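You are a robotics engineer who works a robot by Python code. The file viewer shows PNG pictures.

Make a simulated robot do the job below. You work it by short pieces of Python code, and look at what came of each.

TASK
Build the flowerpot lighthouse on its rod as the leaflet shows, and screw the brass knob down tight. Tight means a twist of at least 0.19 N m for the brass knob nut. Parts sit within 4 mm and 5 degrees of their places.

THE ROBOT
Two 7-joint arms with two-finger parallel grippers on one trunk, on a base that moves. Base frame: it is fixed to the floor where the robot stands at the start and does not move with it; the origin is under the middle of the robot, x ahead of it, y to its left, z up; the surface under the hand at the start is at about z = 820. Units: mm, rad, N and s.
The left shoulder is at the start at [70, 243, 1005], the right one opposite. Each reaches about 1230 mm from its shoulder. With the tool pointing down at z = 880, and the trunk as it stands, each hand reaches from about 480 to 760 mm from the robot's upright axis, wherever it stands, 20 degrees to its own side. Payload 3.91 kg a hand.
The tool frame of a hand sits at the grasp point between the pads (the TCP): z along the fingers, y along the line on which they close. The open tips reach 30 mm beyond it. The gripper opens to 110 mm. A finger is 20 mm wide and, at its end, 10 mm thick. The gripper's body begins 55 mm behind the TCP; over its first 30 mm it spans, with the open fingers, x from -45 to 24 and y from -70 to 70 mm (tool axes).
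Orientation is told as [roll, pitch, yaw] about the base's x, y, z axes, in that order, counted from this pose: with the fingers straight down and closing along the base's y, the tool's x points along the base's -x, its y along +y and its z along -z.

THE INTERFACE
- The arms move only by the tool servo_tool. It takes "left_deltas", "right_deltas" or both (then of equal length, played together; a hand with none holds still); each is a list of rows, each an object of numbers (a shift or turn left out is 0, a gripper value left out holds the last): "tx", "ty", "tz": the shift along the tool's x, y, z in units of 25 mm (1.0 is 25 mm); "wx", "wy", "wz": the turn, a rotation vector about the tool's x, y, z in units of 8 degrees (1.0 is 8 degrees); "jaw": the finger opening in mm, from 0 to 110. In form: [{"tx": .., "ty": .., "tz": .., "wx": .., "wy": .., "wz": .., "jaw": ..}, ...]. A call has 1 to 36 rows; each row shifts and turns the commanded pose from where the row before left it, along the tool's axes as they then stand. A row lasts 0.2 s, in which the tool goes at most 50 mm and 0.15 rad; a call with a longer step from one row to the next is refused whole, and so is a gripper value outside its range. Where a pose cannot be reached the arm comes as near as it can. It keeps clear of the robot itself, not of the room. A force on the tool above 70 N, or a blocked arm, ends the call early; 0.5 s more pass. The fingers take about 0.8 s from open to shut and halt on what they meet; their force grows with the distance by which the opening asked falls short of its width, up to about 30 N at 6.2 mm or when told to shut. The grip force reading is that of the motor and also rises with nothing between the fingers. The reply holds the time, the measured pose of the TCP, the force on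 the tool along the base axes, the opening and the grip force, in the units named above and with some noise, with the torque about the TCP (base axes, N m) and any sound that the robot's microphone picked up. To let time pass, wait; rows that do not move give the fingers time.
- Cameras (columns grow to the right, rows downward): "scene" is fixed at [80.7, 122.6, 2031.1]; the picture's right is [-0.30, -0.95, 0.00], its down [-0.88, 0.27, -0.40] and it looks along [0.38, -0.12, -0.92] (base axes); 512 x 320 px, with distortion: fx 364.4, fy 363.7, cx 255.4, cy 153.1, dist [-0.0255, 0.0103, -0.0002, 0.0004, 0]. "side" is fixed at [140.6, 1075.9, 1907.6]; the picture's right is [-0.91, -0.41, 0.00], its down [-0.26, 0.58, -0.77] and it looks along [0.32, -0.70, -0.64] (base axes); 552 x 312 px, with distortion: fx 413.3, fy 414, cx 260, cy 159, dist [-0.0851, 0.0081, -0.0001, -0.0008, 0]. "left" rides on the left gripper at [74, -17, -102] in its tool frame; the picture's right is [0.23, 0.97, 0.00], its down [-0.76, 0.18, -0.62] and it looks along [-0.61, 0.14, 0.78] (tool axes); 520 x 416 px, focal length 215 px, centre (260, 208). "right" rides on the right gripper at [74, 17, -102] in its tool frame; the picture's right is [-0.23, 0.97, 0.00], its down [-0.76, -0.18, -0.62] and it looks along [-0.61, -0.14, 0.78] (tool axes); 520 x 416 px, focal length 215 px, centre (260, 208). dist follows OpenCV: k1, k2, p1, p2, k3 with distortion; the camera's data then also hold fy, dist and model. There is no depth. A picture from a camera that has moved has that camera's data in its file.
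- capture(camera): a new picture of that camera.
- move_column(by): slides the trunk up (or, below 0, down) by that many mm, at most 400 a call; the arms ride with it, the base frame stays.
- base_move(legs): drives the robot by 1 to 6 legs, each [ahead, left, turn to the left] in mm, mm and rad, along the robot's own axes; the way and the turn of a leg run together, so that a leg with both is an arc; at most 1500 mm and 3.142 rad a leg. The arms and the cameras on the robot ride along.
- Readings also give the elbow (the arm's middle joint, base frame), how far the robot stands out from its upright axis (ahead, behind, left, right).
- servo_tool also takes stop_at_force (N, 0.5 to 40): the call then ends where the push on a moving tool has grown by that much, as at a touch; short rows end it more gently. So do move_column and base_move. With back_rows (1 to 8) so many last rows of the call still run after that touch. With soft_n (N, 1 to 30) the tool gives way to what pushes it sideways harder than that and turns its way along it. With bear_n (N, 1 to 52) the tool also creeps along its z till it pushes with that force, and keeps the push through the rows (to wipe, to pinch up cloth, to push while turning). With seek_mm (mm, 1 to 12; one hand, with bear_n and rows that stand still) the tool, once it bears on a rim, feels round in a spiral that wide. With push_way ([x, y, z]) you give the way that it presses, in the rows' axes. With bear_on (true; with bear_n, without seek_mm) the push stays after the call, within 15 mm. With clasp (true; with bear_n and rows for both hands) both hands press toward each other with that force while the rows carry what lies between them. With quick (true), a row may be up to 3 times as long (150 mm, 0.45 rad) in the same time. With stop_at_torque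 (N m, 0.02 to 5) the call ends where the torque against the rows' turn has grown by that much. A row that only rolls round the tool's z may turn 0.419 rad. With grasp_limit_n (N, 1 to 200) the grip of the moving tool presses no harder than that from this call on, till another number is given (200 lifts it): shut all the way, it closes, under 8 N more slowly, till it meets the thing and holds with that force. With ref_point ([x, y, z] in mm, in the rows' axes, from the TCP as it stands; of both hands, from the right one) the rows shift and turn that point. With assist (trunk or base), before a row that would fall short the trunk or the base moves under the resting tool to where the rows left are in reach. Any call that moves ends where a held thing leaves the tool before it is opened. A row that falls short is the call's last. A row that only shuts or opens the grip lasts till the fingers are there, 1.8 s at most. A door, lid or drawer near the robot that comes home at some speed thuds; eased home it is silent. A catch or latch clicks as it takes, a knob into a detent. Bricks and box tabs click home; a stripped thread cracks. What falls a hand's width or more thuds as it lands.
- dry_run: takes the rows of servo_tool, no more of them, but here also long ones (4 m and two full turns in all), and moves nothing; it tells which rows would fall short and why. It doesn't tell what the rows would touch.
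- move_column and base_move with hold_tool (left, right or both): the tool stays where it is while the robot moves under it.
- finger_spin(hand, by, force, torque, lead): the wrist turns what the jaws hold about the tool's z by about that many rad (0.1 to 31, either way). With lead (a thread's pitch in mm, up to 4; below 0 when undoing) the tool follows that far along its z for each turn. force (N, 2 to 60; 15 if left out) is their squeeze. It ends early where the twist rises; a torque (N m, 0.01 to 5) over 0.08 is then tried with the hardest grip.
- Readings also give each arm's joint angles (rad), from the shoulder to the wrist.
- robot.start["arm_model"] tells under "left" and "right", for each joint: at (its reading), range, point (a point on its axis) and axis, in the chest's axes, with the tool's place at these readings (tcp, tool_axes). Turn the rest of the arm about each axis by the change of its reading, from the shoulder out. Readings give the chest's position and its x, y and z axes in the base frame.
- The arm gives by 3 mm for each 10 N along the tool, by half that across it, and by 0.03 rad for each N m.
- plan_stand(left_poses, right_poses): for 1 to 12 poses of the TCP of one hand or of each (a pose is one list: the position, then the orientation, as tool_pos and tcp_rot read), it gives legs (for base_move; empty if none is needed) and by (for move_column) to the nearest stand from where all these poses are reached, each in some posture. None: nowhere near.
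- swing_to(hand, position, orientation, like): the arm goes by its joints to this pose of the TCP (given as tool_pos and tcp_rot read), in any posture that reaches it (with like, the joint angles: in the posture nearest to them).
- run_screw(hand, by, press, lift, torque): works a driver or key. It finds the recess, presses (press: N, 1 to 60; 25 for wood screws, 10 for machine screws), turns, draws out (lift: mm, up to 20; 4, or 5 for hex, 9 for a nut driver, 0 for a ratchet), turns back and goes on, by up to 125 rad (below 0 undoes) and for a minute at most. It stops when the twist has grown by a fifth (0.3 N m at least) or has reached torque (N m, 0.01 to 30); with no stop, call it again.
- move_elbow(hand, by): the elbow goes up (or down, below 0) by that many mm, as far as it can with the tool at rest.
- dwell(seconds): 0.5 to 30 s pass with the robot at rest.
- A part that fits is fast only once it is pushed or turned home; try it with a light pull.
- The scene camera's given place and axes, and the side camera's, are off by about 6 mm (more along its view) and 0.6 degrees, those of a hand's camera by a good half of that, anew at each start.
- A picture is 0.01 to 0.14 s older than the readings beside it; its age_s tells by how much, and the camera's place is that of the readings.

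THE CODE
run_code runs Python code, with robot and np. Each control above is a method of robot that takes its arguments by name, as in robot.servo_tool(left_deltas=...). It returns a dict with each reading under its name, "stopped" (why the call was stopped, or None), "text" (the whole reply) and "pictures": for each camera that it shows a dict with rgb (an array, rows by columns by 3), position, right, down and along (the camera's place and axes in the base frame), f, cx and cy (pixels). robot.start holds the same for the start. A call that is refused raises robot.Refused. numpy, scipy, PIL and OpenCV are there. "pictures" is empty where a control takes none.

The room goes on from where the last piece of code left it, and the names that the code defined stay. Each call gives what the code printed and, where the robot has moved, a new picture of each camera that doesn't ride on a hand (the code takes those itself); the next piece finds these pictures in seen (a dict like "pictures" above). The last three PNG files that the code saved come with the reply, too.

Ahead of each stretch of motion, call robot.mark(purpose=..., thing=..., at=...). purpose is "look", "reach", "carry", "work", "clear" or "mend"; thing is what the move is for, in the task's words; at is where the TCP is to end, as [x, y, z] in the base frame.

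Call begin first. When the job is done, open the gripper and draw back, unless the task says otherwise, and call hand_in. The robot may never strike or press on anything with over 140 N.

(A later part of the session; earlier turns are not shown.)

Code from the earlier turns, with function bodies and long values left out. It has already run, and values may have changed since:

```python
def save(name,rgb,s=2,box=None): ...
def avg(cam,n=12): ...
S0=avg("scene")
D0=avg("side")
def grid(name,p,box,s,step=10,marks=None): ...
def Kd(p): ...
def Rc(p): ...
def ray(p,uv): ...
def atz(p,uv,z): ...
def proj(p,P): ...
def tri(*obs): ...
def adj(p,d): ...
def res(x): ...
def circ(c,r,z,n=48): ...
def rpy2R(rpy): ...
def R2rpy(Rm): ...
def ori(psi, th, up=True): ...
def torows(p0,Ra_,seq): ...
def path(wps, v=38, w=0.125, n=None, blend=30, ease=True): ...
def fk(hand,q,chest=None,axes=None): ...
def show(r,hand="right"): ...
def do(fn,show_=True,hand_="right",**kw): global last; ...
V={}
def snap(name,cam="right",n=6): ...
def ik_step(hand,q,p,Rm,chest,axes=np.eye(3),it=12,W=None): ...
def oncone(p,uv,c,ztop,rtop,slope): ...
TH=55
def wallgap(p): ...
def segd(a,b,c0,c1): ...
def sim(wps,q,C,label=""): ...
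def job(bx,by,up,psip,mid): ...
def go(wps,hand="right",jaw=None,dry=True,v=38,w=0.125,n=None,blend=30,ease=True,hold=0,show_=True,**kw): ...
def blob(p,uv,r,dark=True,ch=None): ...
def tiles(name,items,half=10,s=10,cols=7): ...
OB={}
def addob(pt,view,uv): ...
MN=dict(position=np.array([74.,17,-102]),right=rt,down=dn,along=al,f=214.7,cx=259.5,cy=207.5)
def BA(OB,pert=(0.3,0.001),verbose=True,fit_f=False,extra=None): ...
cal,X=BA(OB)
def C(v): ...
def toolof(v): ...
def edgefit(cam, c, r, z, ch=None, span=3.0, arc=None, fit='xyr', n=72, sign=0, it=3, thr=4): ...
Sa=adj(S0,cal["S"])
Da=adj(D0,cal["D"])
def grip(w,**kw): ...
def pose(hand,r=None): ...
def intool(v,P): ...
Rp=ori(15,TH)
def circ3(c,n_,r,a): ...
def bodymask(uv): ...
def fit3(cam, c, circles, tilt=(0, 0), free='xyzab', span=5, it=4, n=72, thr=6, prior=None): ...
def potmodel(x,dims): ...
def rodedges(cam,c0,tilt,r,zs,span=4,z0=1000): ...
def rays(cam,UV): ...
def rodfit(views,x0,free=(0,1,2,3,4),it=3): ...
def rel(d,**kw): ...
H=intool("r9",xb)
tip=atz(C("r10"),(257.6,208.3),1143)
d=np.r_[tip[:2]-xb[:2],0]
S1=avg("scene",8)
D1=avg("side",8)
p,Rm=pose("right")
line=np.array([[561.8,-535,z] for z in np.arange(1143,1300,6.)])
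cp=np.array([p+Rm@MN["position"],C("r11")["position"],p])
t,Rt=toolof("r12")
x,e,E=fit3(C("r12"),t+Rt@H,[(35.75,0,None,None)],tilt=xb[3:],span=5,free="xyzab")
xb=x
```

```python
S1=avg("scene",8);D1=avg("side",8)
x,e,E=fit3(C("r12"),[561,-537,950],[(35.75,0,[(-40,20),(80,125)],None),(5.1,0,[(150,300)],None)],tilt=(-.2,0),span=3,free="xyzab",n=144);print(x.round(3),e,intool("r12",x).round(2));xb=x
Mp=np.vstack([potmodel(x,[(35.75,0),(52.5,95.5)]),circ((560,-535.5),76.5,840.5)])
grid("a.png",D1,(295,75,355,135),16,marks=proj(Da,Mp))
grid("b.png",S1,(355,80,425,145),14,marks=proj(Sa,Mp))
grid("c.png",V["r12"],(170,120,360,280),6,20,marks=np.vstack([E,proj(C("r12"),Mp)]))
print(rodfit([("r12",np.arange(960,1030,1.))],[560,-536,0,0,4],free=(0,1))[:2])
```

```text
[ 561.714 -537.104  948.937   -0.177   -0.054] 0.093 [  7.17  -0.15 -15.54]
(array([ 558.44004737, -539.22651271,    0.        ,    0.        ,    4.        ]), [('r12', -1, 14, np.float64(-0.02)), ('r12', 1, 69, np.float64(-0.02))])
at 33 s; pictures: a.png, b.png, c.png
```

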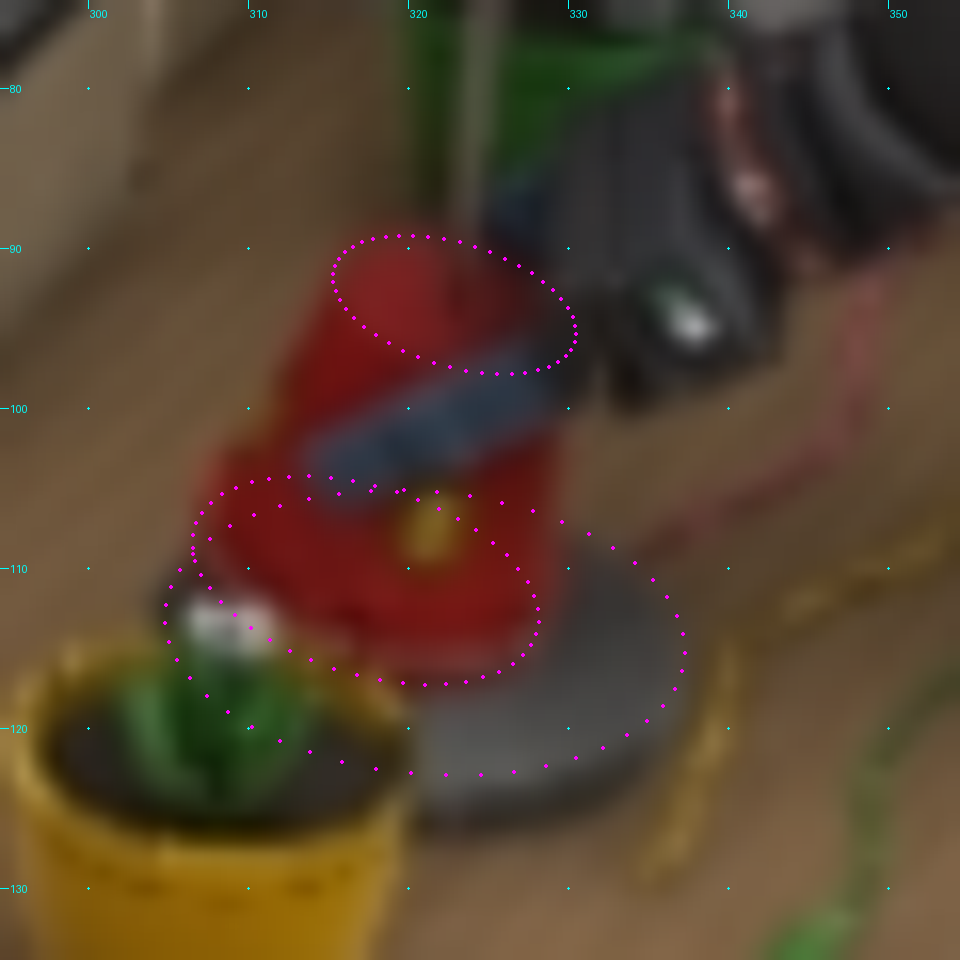

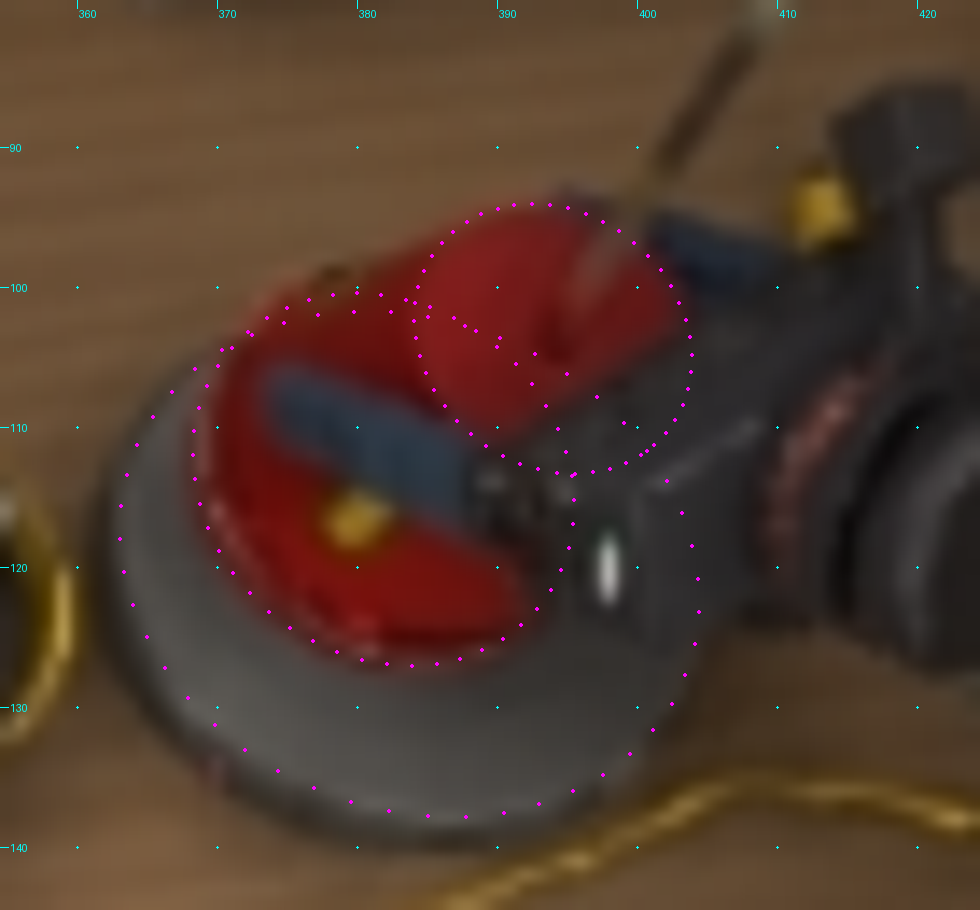

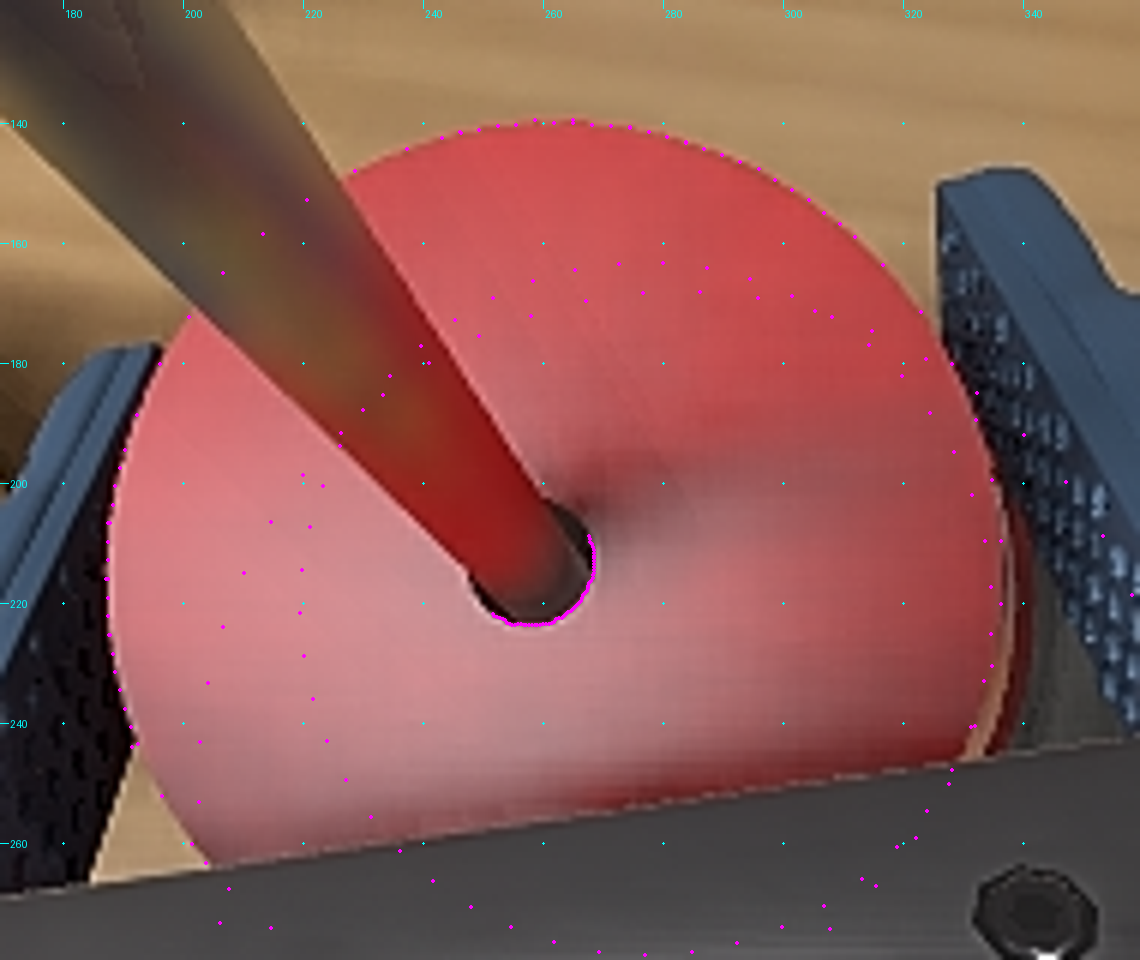

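```python
hp=np.array([np.cos(np.radians(15)),np.sin(np.radians(15)),0]); lp=np.array([-hp[1],hp[0],0])
p,Rm=pose("right")
seq=[(p-hp*b+[0,0,-z],Rm) for b,z in [(2,1.5),(4,3.5),(6,6),(7.5,8.5),(8.3,10.5),(8.5,12),(8.5,13.2),(8.5,14.4),(8.5,15.6),(8.5,16.8),(8.5,18)]]
r=do("servo_tool",right_deltas=torows(p,Rm,seq),stop_at_force=4)
snap("r13",n=8)
x,e,E=fit3(C("r13"),[561,-537,936],[(35.75,0,[(-40,20),(80,125)],None),(5.1,0,[(150,300)],None)],tilt=(0,0),span=5,free="xyzab",n=144);print(x.round(3),e,intool("r13",x).round(2));xb=x
grid("c.png",V["r13"],(170,120,360,280),6,20,marks=E)
```

```text
t 34.1 stopped: stopped in row 4 (right hand): the force on the tool changed by as much as was asked; the commanded pose now lies on the row's line, as far along as the tool got
right {'tool_pos': [562.5, -535.0, 928.3], 'tcp_rot': [-0.004, 0.955, -2.88], 'force': [0.3, -0.2, -3.6], 'ft_torque': [0.0, -0.01, -0.04], 'gripper_width': 82.7, 'finger_force': 19.0, 'joint angles': [1.888, 1.368, -2.065, 1.82, -1.883, 0.443, 0.394], 'elbow': [-53.5, -745.6, 1139.0]}
{"right joints allow a turn about the tool's z of": [2.618, -3.491], 'robot x, y, heading': [-262.7, 20.7, 0.001], 'chest position': [-255.0, 20.2, 1112.4], 'stopped in row 4 (right hand)': "the force on the tool changed by as much as was asked; the commanded pose now lies on the row's line, as far along as the tool got"}
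[ 550.112 -552.008  998.492   -0.189    0.727] 0.455 [ 45.37  11.01 -54.99]
at 34 s; pictures: scene, side, c.png
```

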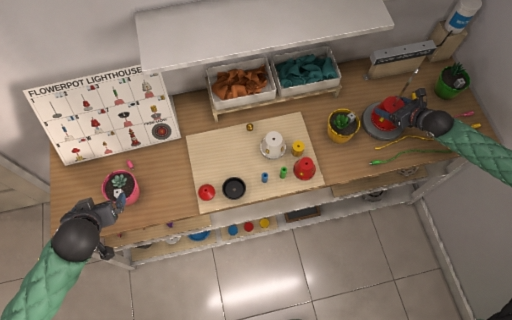

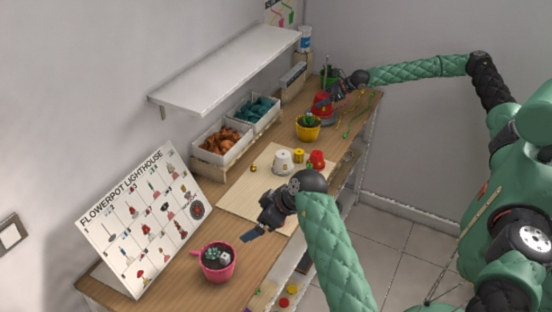

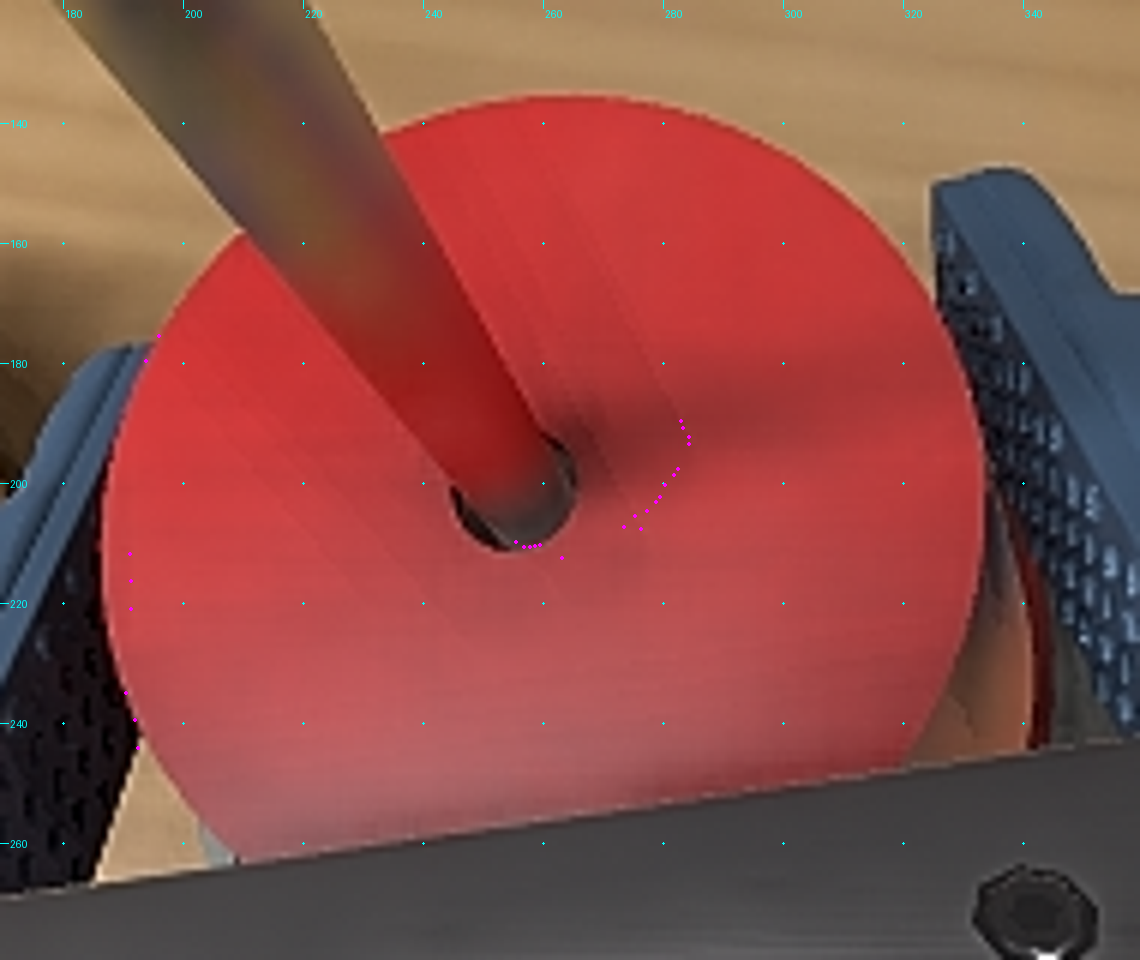

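```python
c0=atz(C("r13"),(255.2,200.8),945)
x,e,E=fit3(C("r13"),c0,[(35.75,0,[(-100,20),(70,125)],None),(5.1,0,[(150,300)],None)],tilt=(0,0),span=5,free="xyzab",n=144);print(x.round(3),e,intool("r13",x).round(2));xb=x
print(pose("right")[0])
grid("c.png",V["r13"],(170,120,360,280),6,20,marks=E)
```

```text
[ 562.481 -536.669  945.567    0.005    0.006] 0.085 [ 11.34  -0.47 -11.4 ]
[ 564.01975523 -535.75466197  929.08471906]
at 34 s; pictures: c.png
```

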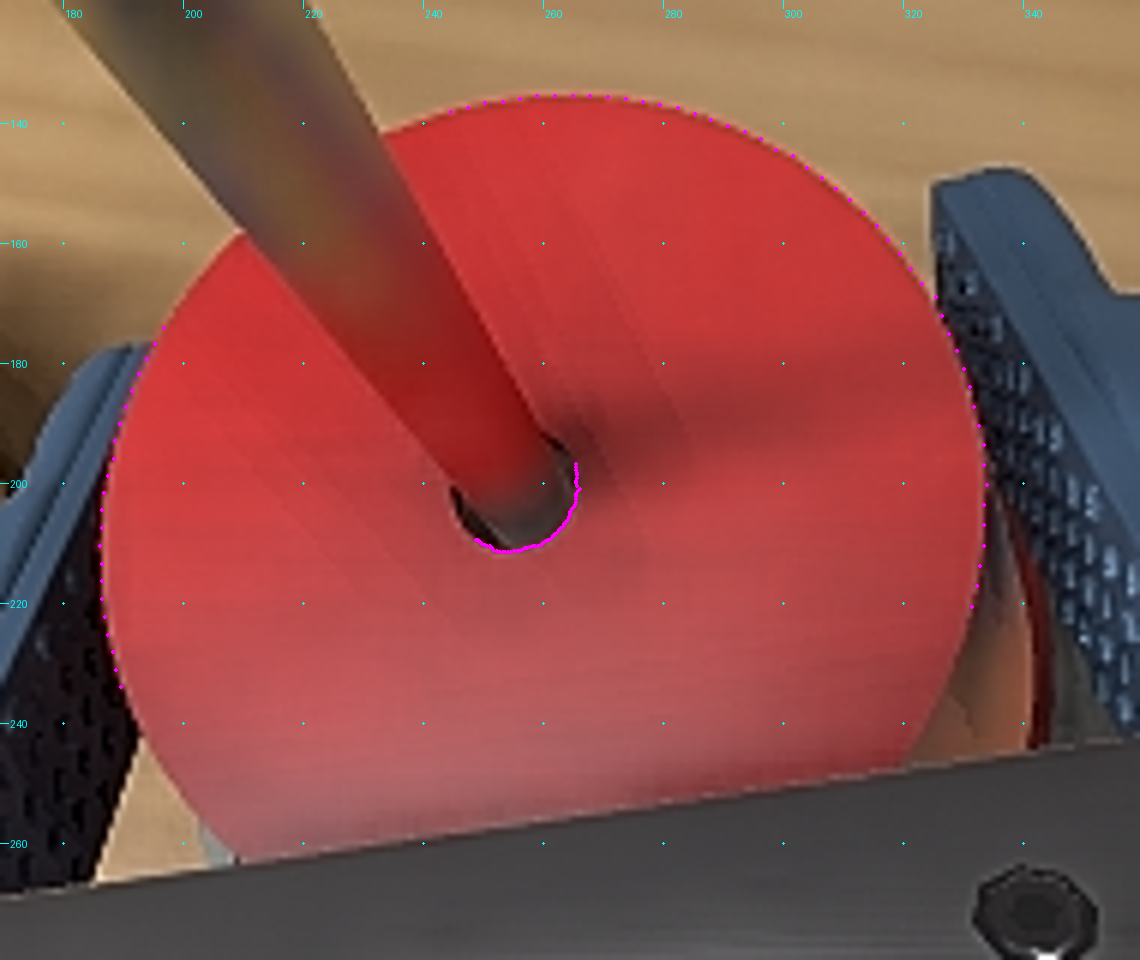

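```python
def touchdown(steps,f=4,side=(0,0,0)):
    p,Rm=pose("right"); z=np.cumsum(steps); side=np.array(side,float)
    seq=[(p+side*min(1,(i+1)/2)+[0,0,-zz],Rm) for i,zz in enumerate(z)]
    return do("servo_tool",right_deltas=torows(p,Rm,seq),stop_at_force=f)
r=touchdown([2.5,2.5,1.5,1.2,1.2,1.2,1.2,1.2,1.2],4)
snap("r14",n=8)
x,e,E=fit3(C("r14"),atz(C("r14"),(255.2,200.8),936),[(35.75,0,[(-100,20),(70,125)],None),(5.1,0,[(150,300)],None)],tilt=(0,0),span=5,free="xyzab",n=144);print(x.round(3),e,intool("r14",x).round(2));xb=x
```

```text
t 36.2 stopped: stopped in row 8 (right hand): the force on the tool changed by as much as was asked; the commanded pose now lies on the row's line, as far along as the tool got
right {'tool_pos': [562.6, -535.5, 920.7], 'tcp_rot': [-0.006, 0.955, -2.88], 'force': [0.2, 0.1, -3.7], 'ft_torque': [0.0, -0.01, 0.01], 'gripper_width': 82.7, 'finger_force': 19.0, 'joint angles': [1.869, 1.367, -2.061, 1.817, -1.894, 0.429, 0.401], 'elbow': [-53.9, -746.1, 1137.5]}
{"right joints allow a turn about the tool's z of": [2.618, -3.491], 'robot x, y, heading': [-262.7, 20.7, 0.001], 'chest position': [-254.9, 20.2, 1112.3], 'stopped in row 8 (right hand)': "the force on the tool changed by as much as was asked; the commanded pose now lies on the row's line, as far along as the tool got"}
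[ 562.188 -536.381  935.682    0.008    0.007] 0.098 [ 11.3   -0.49 -11.34]
at 36 s; pictures: scene, side
```

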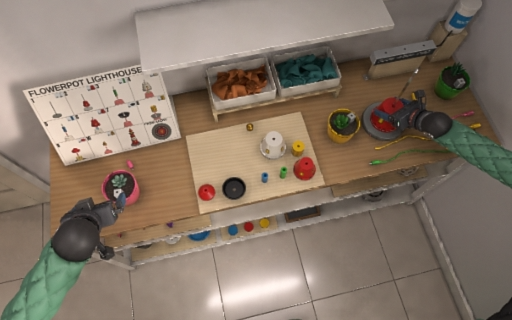

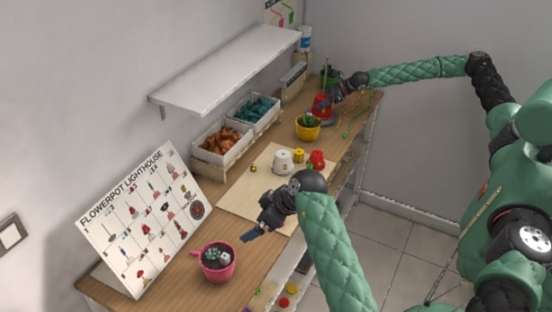

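```python
def release(jaw,back=100,dz=-0.8,up=0):
    p,Rm=pose("right"); p1=p+[0,0,dz]; end=p1-Rm[:,2]*back+[0,0,up]
    seq=[(p1,Rm,jaw),(p1,Rm),(p1,Rm)]+path([(p1,Rm),(end,Rm)],v=32)
    return do("servo_tool",right_deltas=torows(p,Rm,seq),grasp_limit_n=200)
p,Rm=pose("right")
robot.mark(purpose="clear",thing="big red pot",at=[float(v) for v in (p-Rm[:,2]*100)])
r=release(106)
snap("r15",n=8)
x,e,E=fit3(C("r15"),[561.5,-535.5,935.5],[(35.75,0,None,None)],tilt=(0,0),span=5,free="xyzab",n=144);print(x.round(3),e)
print(rodfit([("r15",np.arange(950,1050,1.))],[x[0],x[1],0,0,4],free=(0,1))[:2])
grid("a.png",V["r15"],(0,0,520,300),3,20,marks=E)
```

```text
t 39.4 stopped: None
right {'tool_pos': [484.8, -557.5, 977.9], 'tcp_rot': [-0.005, 0.961, -2.881], 'force': [0.2, 0.5, -0.7], 'ft_torque': [0.03, 0.0, -0.01], 'gripper_width': 105.5, 'finger_force': 0.0, 'joint angles': [1.925, 1.545, -1.974, 1.96, -1.805, 0.574, 0.272], 'elbow': [-145.6, -762.8, 1115.1]}
{"right joints allow a turn about the tool's z of": [2.618, -3.142], 'robot x, y, heading': [-262.7, 20.7, 0.001], 'chest position': [-254.9, 19.7, 1110.8]}
[ 560.464 -537.584  935.433    0.002    0.003] 0.095
(array([ 564.07377201, -535.84831519,    0.        ,    0.        ,    4.        ]), [('r15', -1, 78, np.float64(-0.01)), ('r15', 1, 73, np.float64(0.02))])
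at 39 s; pictures: scene, side, a.png
```

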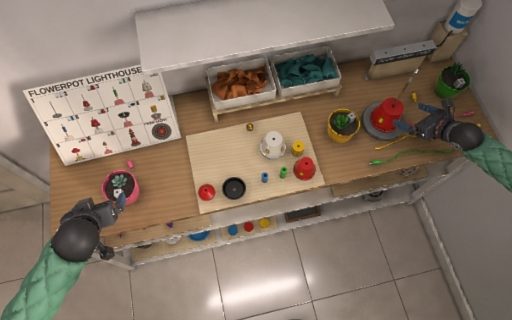

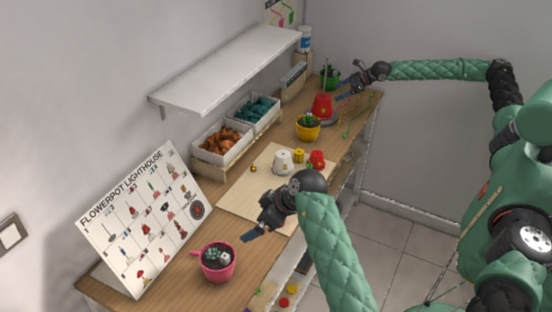

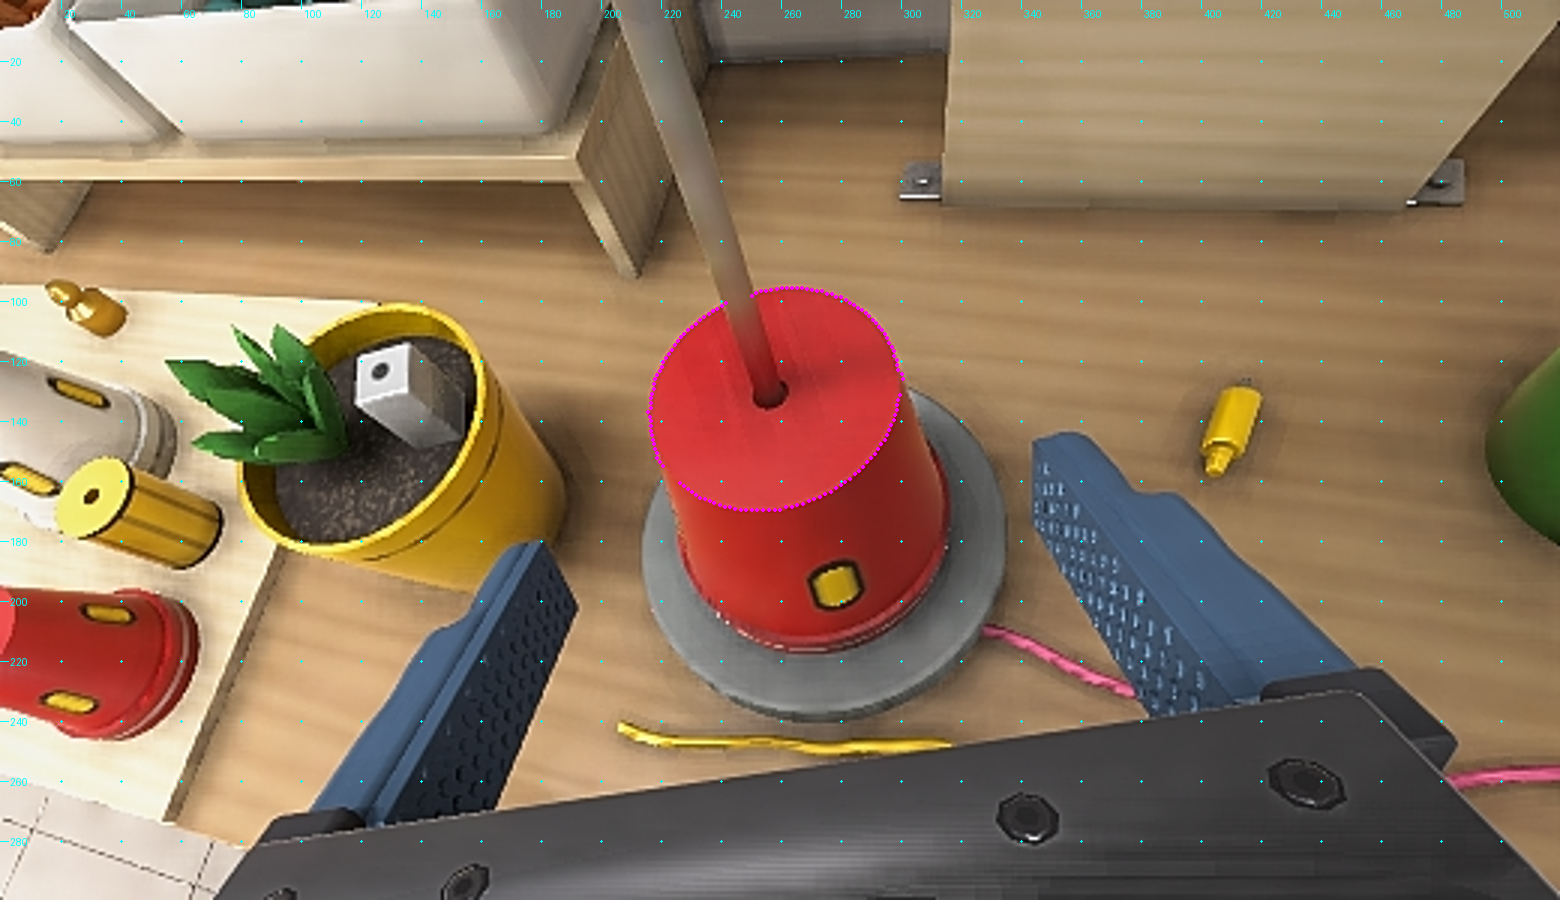

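```python
S1=avg("scene",10)
for s_ in (S0,S1):
    x,e,E=edgefit(adj(s_,cal["S"]),(561,-536),77,840.5,span=2,arc=[(170,300)],fit="xy",n=144);print(x.round(2),e)
x,e,E=edgefit(C("r15"),(561,-536),76.5,840.5,span=4,arc=[(90,330)],fit="xyr",n=144);print("base r15",x.round(2),e)
for pt,view,uv,r,dk,ch in [("dot1","r9",(333.5,145.3),2.2,1,None),("dot2","r9",(375.3,149.3),2.5,1,None),("dot3","r9",(421,153.5),2.6,1,None),
  ("dot1","r10",(343.5,113.3),2.6,1,None),("dot2","r10",(399.5,116.5),2.8,1,None),("dot3","r10",(462.5,120.3),3.2,1,None),
  ("white","r9",(117.3,218.2),2.3,1,None),("white","r10",(75.7,211.3),2.6,1,None),("yellow","r10",(115.3,236.7),2.7,1,0),("small","r10",(94.5,275.3),2.8,1,0),
  ("blue","r9",(93.5,259),2,1,2),("green","r9",(109,264.3),2.2,1,1),("blue","r10",(48.5,261),2.6,1,2),("green","r10",(64.5,268),2.6,1,1),("roof","r9",(44.5,243),2,1,0),
  ("sens","r15",(126.3,123.3),3.2,1,None),("sens","r12",(76,183.3),5,1,None),("yellow","r15",(30.3,164.8),3,1,0)]:
    addob(pt,view,blob(V[view],uv,r,dk,ch))
for pt,view,uv in [("cFL","r9",(77,172)),("cFL","r10",(40,159)),("cFR","r10",(175.5,178.5)),("cFL","r7",(183.5,95.7)),("cFR","r12",(99.5,126)),("brk","r12",(322,79)),("brk","r15",(307,60)),("cNR","r15",(54,273.3))]: addob(pt,view,uv)
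tiles("a.png",[(pt+" "+v,V[v],uv) for pt in OB for v,uv in OB[pt].items() if v in("r7","r9","r10","r12","r15")])
```

```text
[ 558.75 -534.58  840.5    77.  ] 0.12560270642498636
[ 557.94 -535.56  840.5    77.  ] 0.36053871747706834
base r15 [ 560.66 -537.55  840.5    76.91] 0.1427651698266698
at 39 s; pictures: a.png
```

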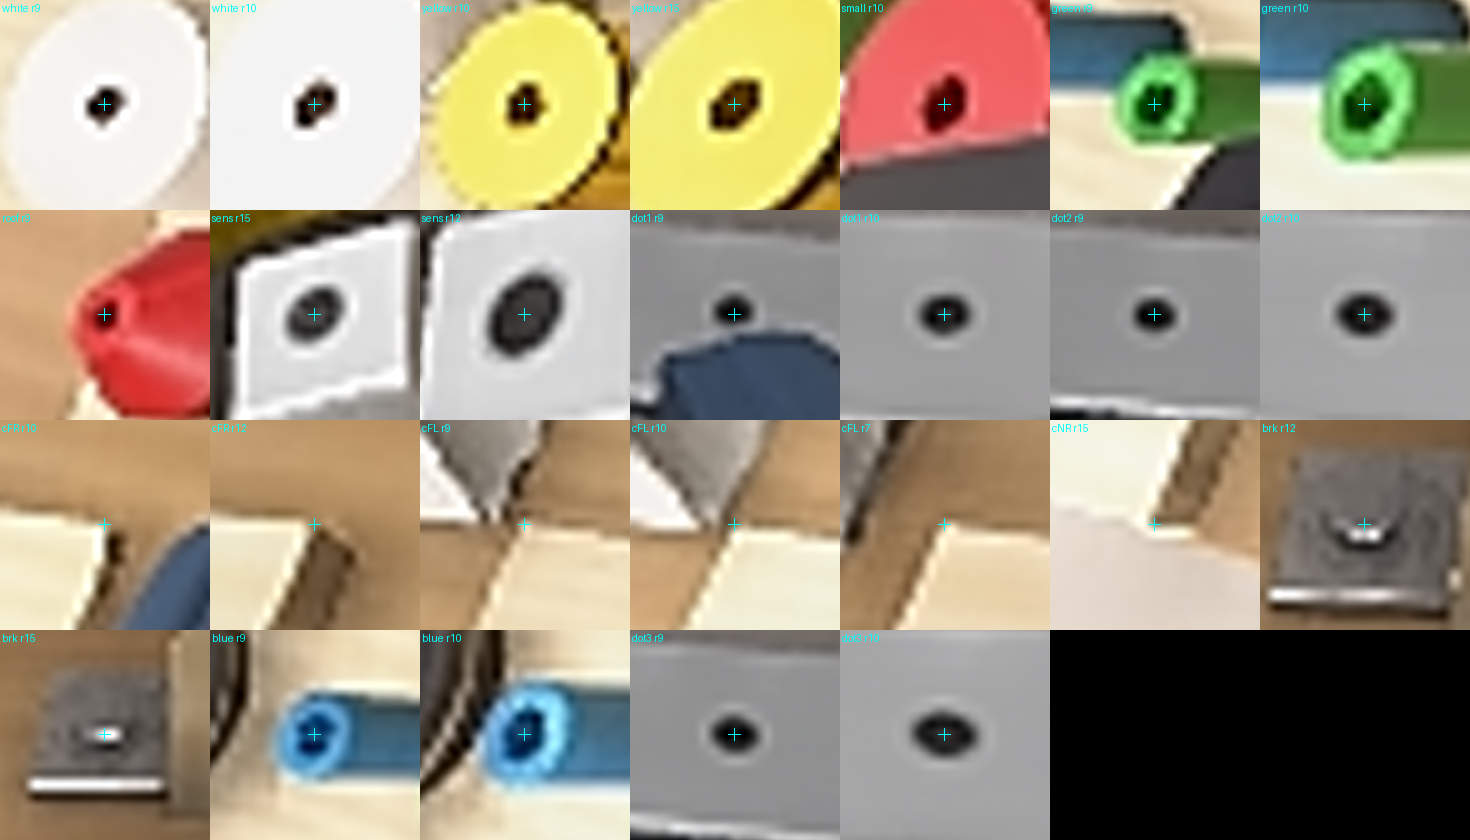

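```python
addob("dot1","r9",(333.5,145.1)); addob("cFL","r9",(77,172.4)); addob("cFR","r12",(99.2,126.2)); addob("cNR","r15",(53.8,273.3)); addob("cFL","r7",(183.4,95.9))
addob("big","r7",proj(C("r7"),[597.2,42.9,922.15])[0])
cal,X=BA(OB,pert=(0.7,0.0015))
Sa=adj(S0,cal["S"]);Da=adj(D0,cal["D"])
def hv(psi): return np.array([np.cos(np.radians(psi)),np.sin(np.radians(psi)),0])
Rg=ori(8,TH); G=X["green"]-hv(8)*8.2+[0,0,-16+5.7]; pre=G-Rg[:,2]*70
robot.mark(purpose="reach",thing="green spacer",at=[float(v) for v in G])
r=go([((425,-330,975),ori(12,TH)),(pre+[-5,-40,35],Rg),(pre,Rg)],jaw=46,blend=35)
snap("r16",n=8)
x,e,E=edgefit(C("r16"),X["green"],10,X["green"][2],span=5);print(x.round(2),e)
x2,e,E2=edgefit(C("r16"),x,5.5,X["green"][2],span=3);print(x2.round(2),e)
grid("a.png",V["r16"],(0,0,520,300),3,20,marks=np.vstack([E,E2]))
```

```text
cost 24.4 mount [-0.6108 -2.553   8.7058 -0.0008 -0.0005 -0.0078] sd [0.297  0.3457 0.4799 0.0018 0.0013 0.0013] 214.70013531010594 259.38906535493004 207.53443331146897
r0 [-0.1 -0.1 -0.1  0.1  0.1 -0. ]; r1 [-0.2  0.5  0.1 -0.8 -0.3  0.1]; r10 [ 0.4 -0.7 -0.6  0.1  0.8 -0.5]; r12 [-0.1  0.6  0.2 -0.3 -0.5  0.3]; r15 [-0.9 -0.3 -0.8  0.2 -0.8  0. ]; r4 [-0.3 -0.3 -0.1  0.3  0.1 -0.4]; r5 [-0.1 -0.7  0.5  0.3  1.2 -0. ]; r6 [ 0.1  0.2  0.5 -0.1  0.1  0.2]; r7 [-0.4  0.3 -0.3  0.  -0.4 -0.2]; r9 [ 0.4  0.5  0.5 -0.  -0.4  0.2]; 
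[('S', 'cFL', array([0. , 0.6])), ('r10', 'cFR', array([0.5, 0. ])), ('r5', 'cFL', array([ 0.5, -0.1])), ('r9', 'cFL', array([-0.2, -0.5])), ('fingers', [[-0.1, -0.4], [0.0, 0.6], [-0.1, -0.5], [0.6, 0.4]])]
big [597.3  43.5 921.2] [0.7 0.7 1. ]
white [ 584.4 -106.5  904.1] [0.6 0.6 0.8]
yellow [ 545.5 -185.3  872.2] [0.6 0.7 0.9]
small [ 470.  -183.4  890.1] [0.6 0.7 1. ]
dish [476.4  71.3 828.9] [0.8 0.9 1.6]
green [ 473.1 -104.5  887.4] [0.6 0.9 1. ]
roof [496.5 164.7 853.5] [0.9 1.2 1.2]
sens [ 577.6 -388.7  923.4] [0.5 0.5 0.8]
dot1 [ 765.5 -601.1  958.2] [1.5 0.6 1.7]
dot2 [ 758.7 -675.7  958.7] [1.8 1.2 2.2]
cFR [ 697.1 -256.3  825.3] [0.7 0.7 0.9]
cFL [730.7 182.3 825.3] [1.1 1.1 0.9]
cNR [ 398.4 -234.2  825.3] [0.7 0.8 0.9]
brk [ 766.7 -564.9  820.8] [1.3 0.5 1.6]
leafc [731.2 200.4 821. ] [2.3 2.5 2.5]
leafk [755.2 257.5 863. ] [2.8 3.3 2.4]
blue [478.1 -39.3 873. ] [0.7 1.  1. ]
dot3 [ 752.3 -750.7  958.2] [2.9 2.5 4.1]
t 43.4 stopped: None
right {'tool_pos': [407.0, -111.9, 915.4], 'tcp_rot': [0.005, 0.963, -2.994], 'force': [0.1, -0.2, -0.3], 'ft_torque': [0.02, -0.01, 0.03], 'gripper_width': 45.8, 'finger_force': 0.0, 'joint angles': [1.73, 0.873, -1.944, 2.386, -2.695, 1.265, 1.662], 'elbow': [174.9, -614.1, 1156.0]}
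{"right joints allow a turn about the tool's z of": [2.094, -5.236], 'robot x, y, heading': [-262.6, 20.8, 0.003], 'chest position': [-254.8, 21.8, 1108.9]}
rows 14 miss [-0.6  2.  -1.6] rot miss [-0.001 -0.001  0.003]
[ 472.9  -103.34  887.35   10.98] 0.14519531100474087
[ 472.9  -103.45  887.35    5.71] 0.06883594255451403
at 43 s; pictures: scene, side, a.png
```

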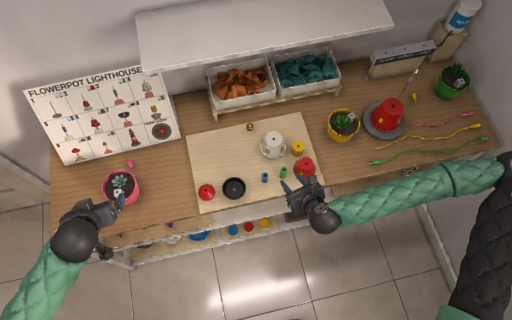

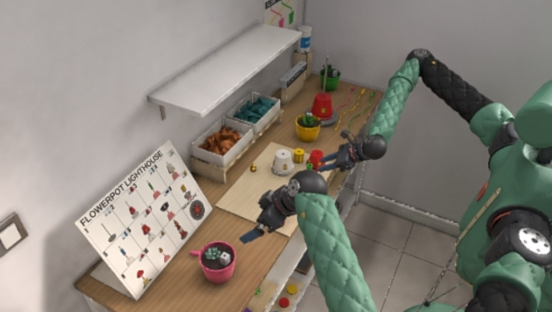

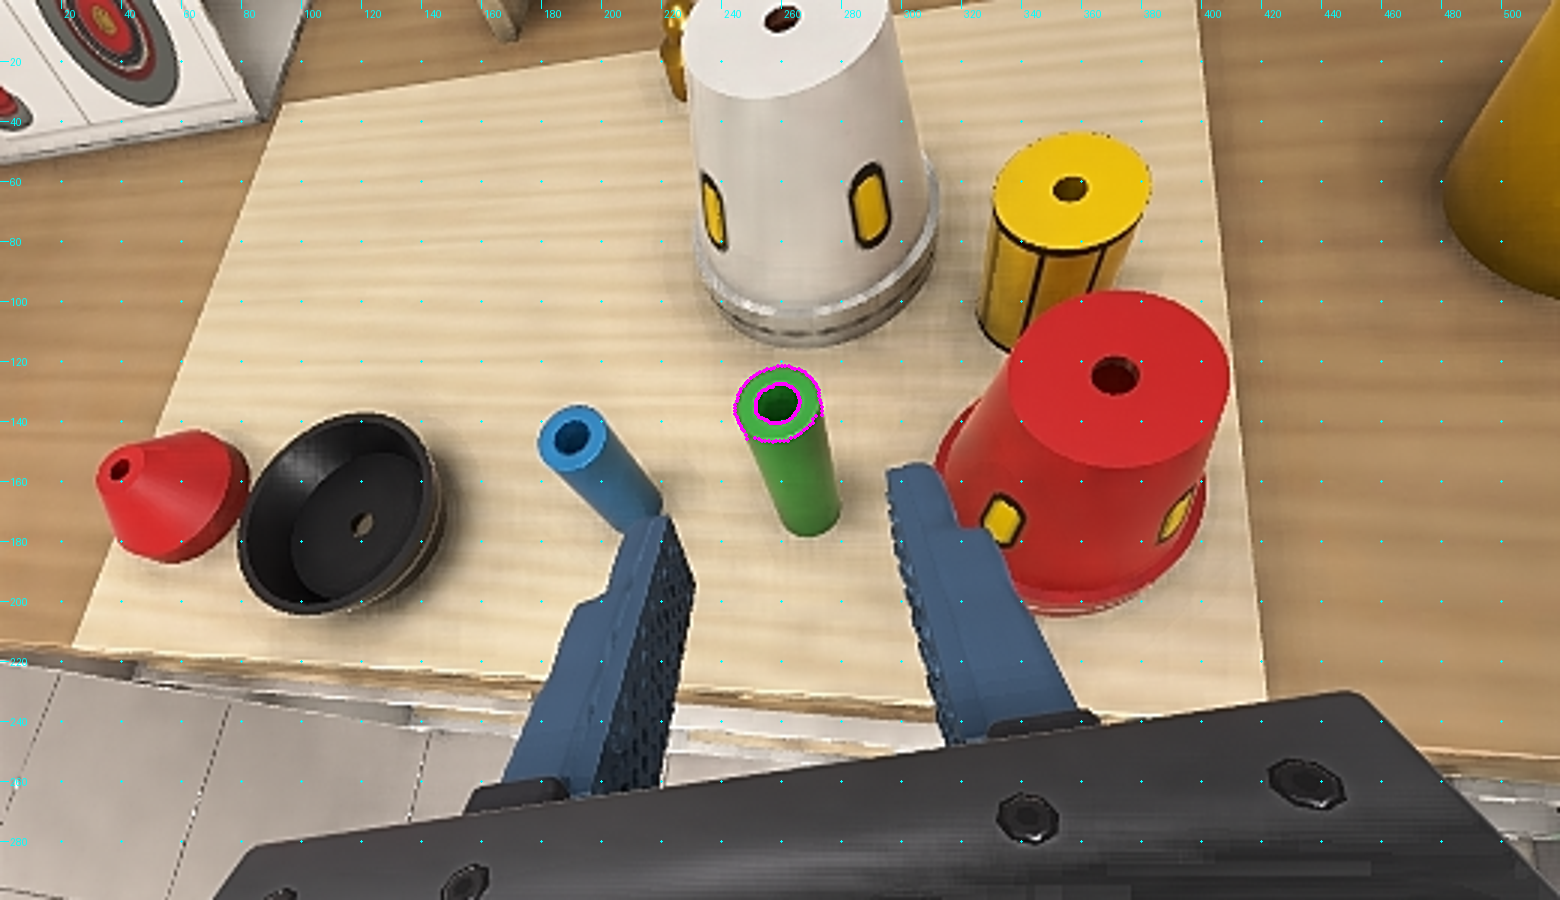

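```python
def approach(view,Gc,Rg,jaw=None,v=24,**kw):
    # Gc is given in that picture's own frame; only the difference counts
    t,Rt=toolof(view); p,Rm=pose("right")
    return go([(p+(Gc-t),Rg)],jaw=jaw,v=v,**kw)
Gc=np.array([472.9,-103.4,887.35])-hv(8)*8.2+[0,0,-10.3]
r=approach("r16",Gc,Rg,jaw=38)
snap("r17",n=8)
x,e,E=fit3(C("r17"),X["green"],[(11,0,None,None),(5.7,0,None,None)],span=5,free="xy");print(x.round(2),e,intool("r17",x).round(2))
r=grip(0,grasp_limit_n=14)
snap("r18",n=8)
x,e,E=fit3(C("r18"),x,[(11,0,None,None),(5.7,0,None,None)],span=4,free="xy");print(x.round(2),e,intool("r18",x).round(2))
x2,e,E=fit3(C("r18"),x,[(11,0,None,None),(5.7,0,None,None)],span=4,free="xyzab");print(x2.round(3),e,intool("r18",x2).round(2))
grid("a.png",V["r18"],(170,120,360,280),6,20,marks=np.vstack([E,proj(C("r18"),circ(x,11,825.8))]))
```

```text
t 44.7 stopped: None
right {'tool_pos': [466.1, -105.0, 875.7], 'tcp_rot': [0.004, 0.961, -3.004], 'force': [-0.3, -0.3, 0.5], 'ft_torque': [0.02, 0.0, 0.01], 'gripper_width': 37.6, 'finger_force': 0.0, 'joint angles': [1.665, 0.82, -1.951, 2.244, -2.744, 1.19, 1.658], 'elbow': [199.5, -592.5, 1136.5]}
{"right joints allow a turn about the tool's z of": [2.094, -5.236], 'robot x, y, heading': [-262.7, 20.7, 0.001], 'chest position': [-253.5, 21.6, 1111.7]}
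rows 5 miss [ 1.  -1.2 -0.1] rot miss [-0.003 -0.001 -0.006]
[ 471.92 -105.09  887.35    0.      0.  ] 0.174 [12.12 -0.52  0.53]
t 46.4 stopped: None
right {'tool_pos': [465.7, -104.5, 875.7], 'tcp_rot': [0.002, 0.958, -3.004], 'force': [0.3, 0.0, -0.6], 'mean force': [-0.05, -0.04, -0.21], 'ft_torque': [0.02, 0.04, 0.0], 'gripper_width': 21.0, 'finger_force': 11.1, 'joint angles': [1.663, 0.82, -1.948, 2.243, -2.74, 1.189, 1.656], 'elbow': [199.1, -596.7, 1134.7]}
{"right joints allow a turn about the tool's z of": [2.094, -5.236], 'robot x, y, heading': [-262.7, 20.7, 0.001], 'chest position': [-253.7, 21.6, 1111.7]}
[ 474.52 -104.68  887.35    0.      0.  ] 0.212 [11.92 -0.36  1.88]
[ 474.28  -104.754  887.849   -0.031    0.041] 0.188 [12.18 -0.31  1.39]
at 46 s; pictures: scene, side, a.png
```

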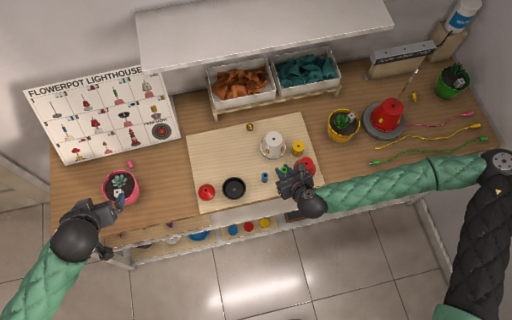

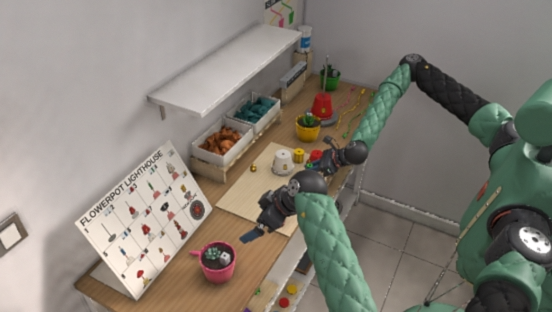

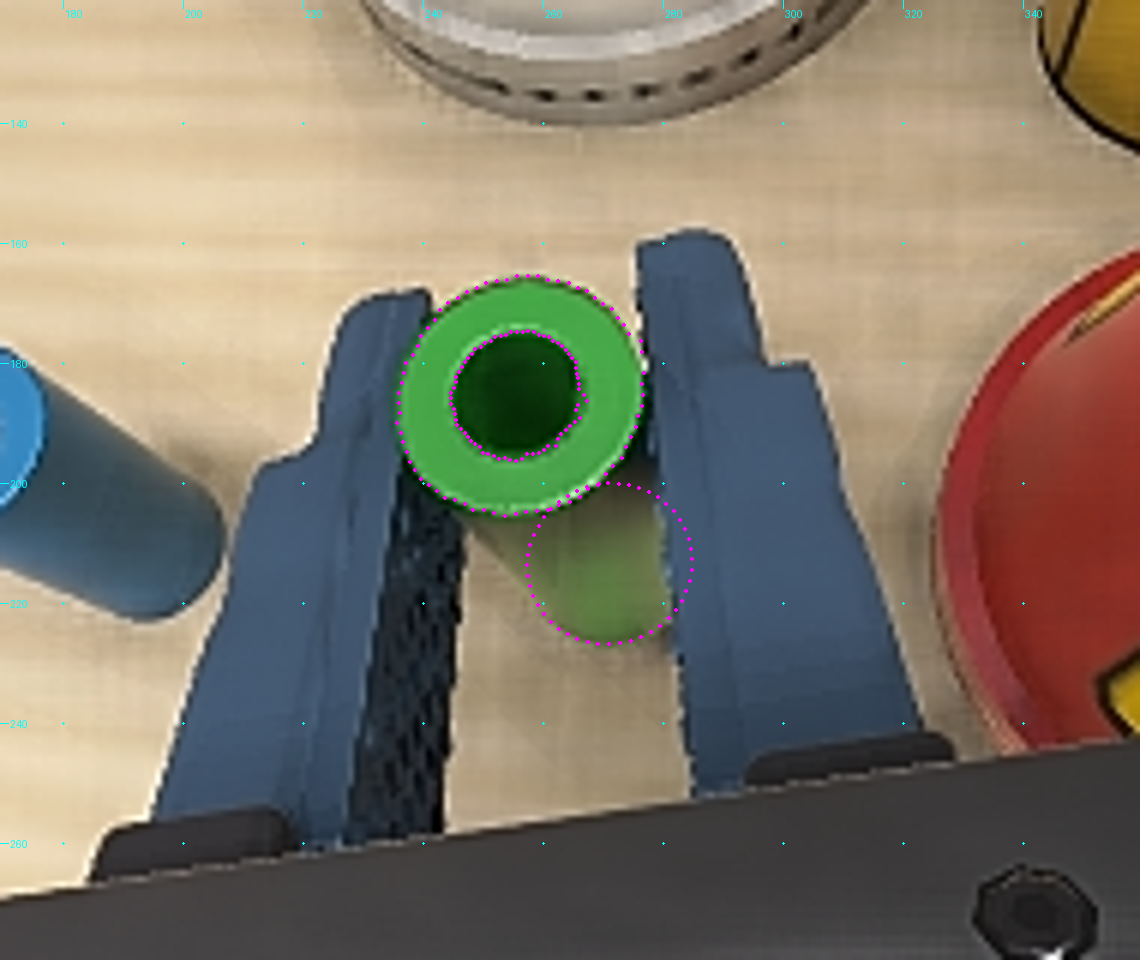

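```python
Hg=np.array([12.05,-0.4,1.3]); Lg=61.5
ROD=np.array([561.3,-536.3,1143.])
T=ROD+[0,0,Lg+7]-Rp@Hg; St=T+lp*45-hp*5
robot.mark(purpose="carry",thing="green spacer",at=[float(T[0]),float(T[1]),986])
p,Rm=pose("right")
r=go([(p+[0,0,105],Rm),(St+lp*70+[0,0,3],Rp),(St,Rp)],blend=45)
snap("r19",n=10)
t,Rt=toolof("r19")
x,e,E=fit3(C("r19"),t+Rt@Hg,[(11,0,None,None),(5.7,0,None,None)],span=4,free="xyz");print(x.round(2),e,intool("r19",x).round(2))
grid("a.png",V["r19"],(0,0,520,300),3,20)
grid("b.png",V["r19"],(210,140,350,260),8,10,marks=np.vstack([E,proj(C("r19"),circ(x,11,x[2]-Lg)),proj(C("r19"),circ(ROD,3,1143,16))]))
```

```text
t 51.1 stopped: None
right {'tool_pos': [535.8, -496.9, 1201.2], 'tcp_rot': [-0.002, 0.964, -2.885], 'force': [-0.4, -0.2, 0.0], 'ft_torque': [0.01, -0.02, -0.02], 'gripper_width': 20.9, 'finger_force': 14.5, 'joint angles': [2.094, 1.356, -1.784, 1.864, -1.651, 0.89, 0.325], 'elbow': [-58.8, -742.0, 1184.2]}
{"right joints allow a turn about the tool's z of": [2.618, -3.316], 'robot x, y, heading': [-262.7, 20.7, 0.001], 'chest position': [-254.0, 20.9, 1115.3]}
rows 17 miss [-1.7 -0.8 -0.9] rot miss [ 0.002 -0.002 -0.002]
[ 543.05 -495.43 1211.16    0.      0.  ] 0.185 [12.3  -0.29  1.21]
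at 51 s; pictures: scene, side, a.png, b.png
```

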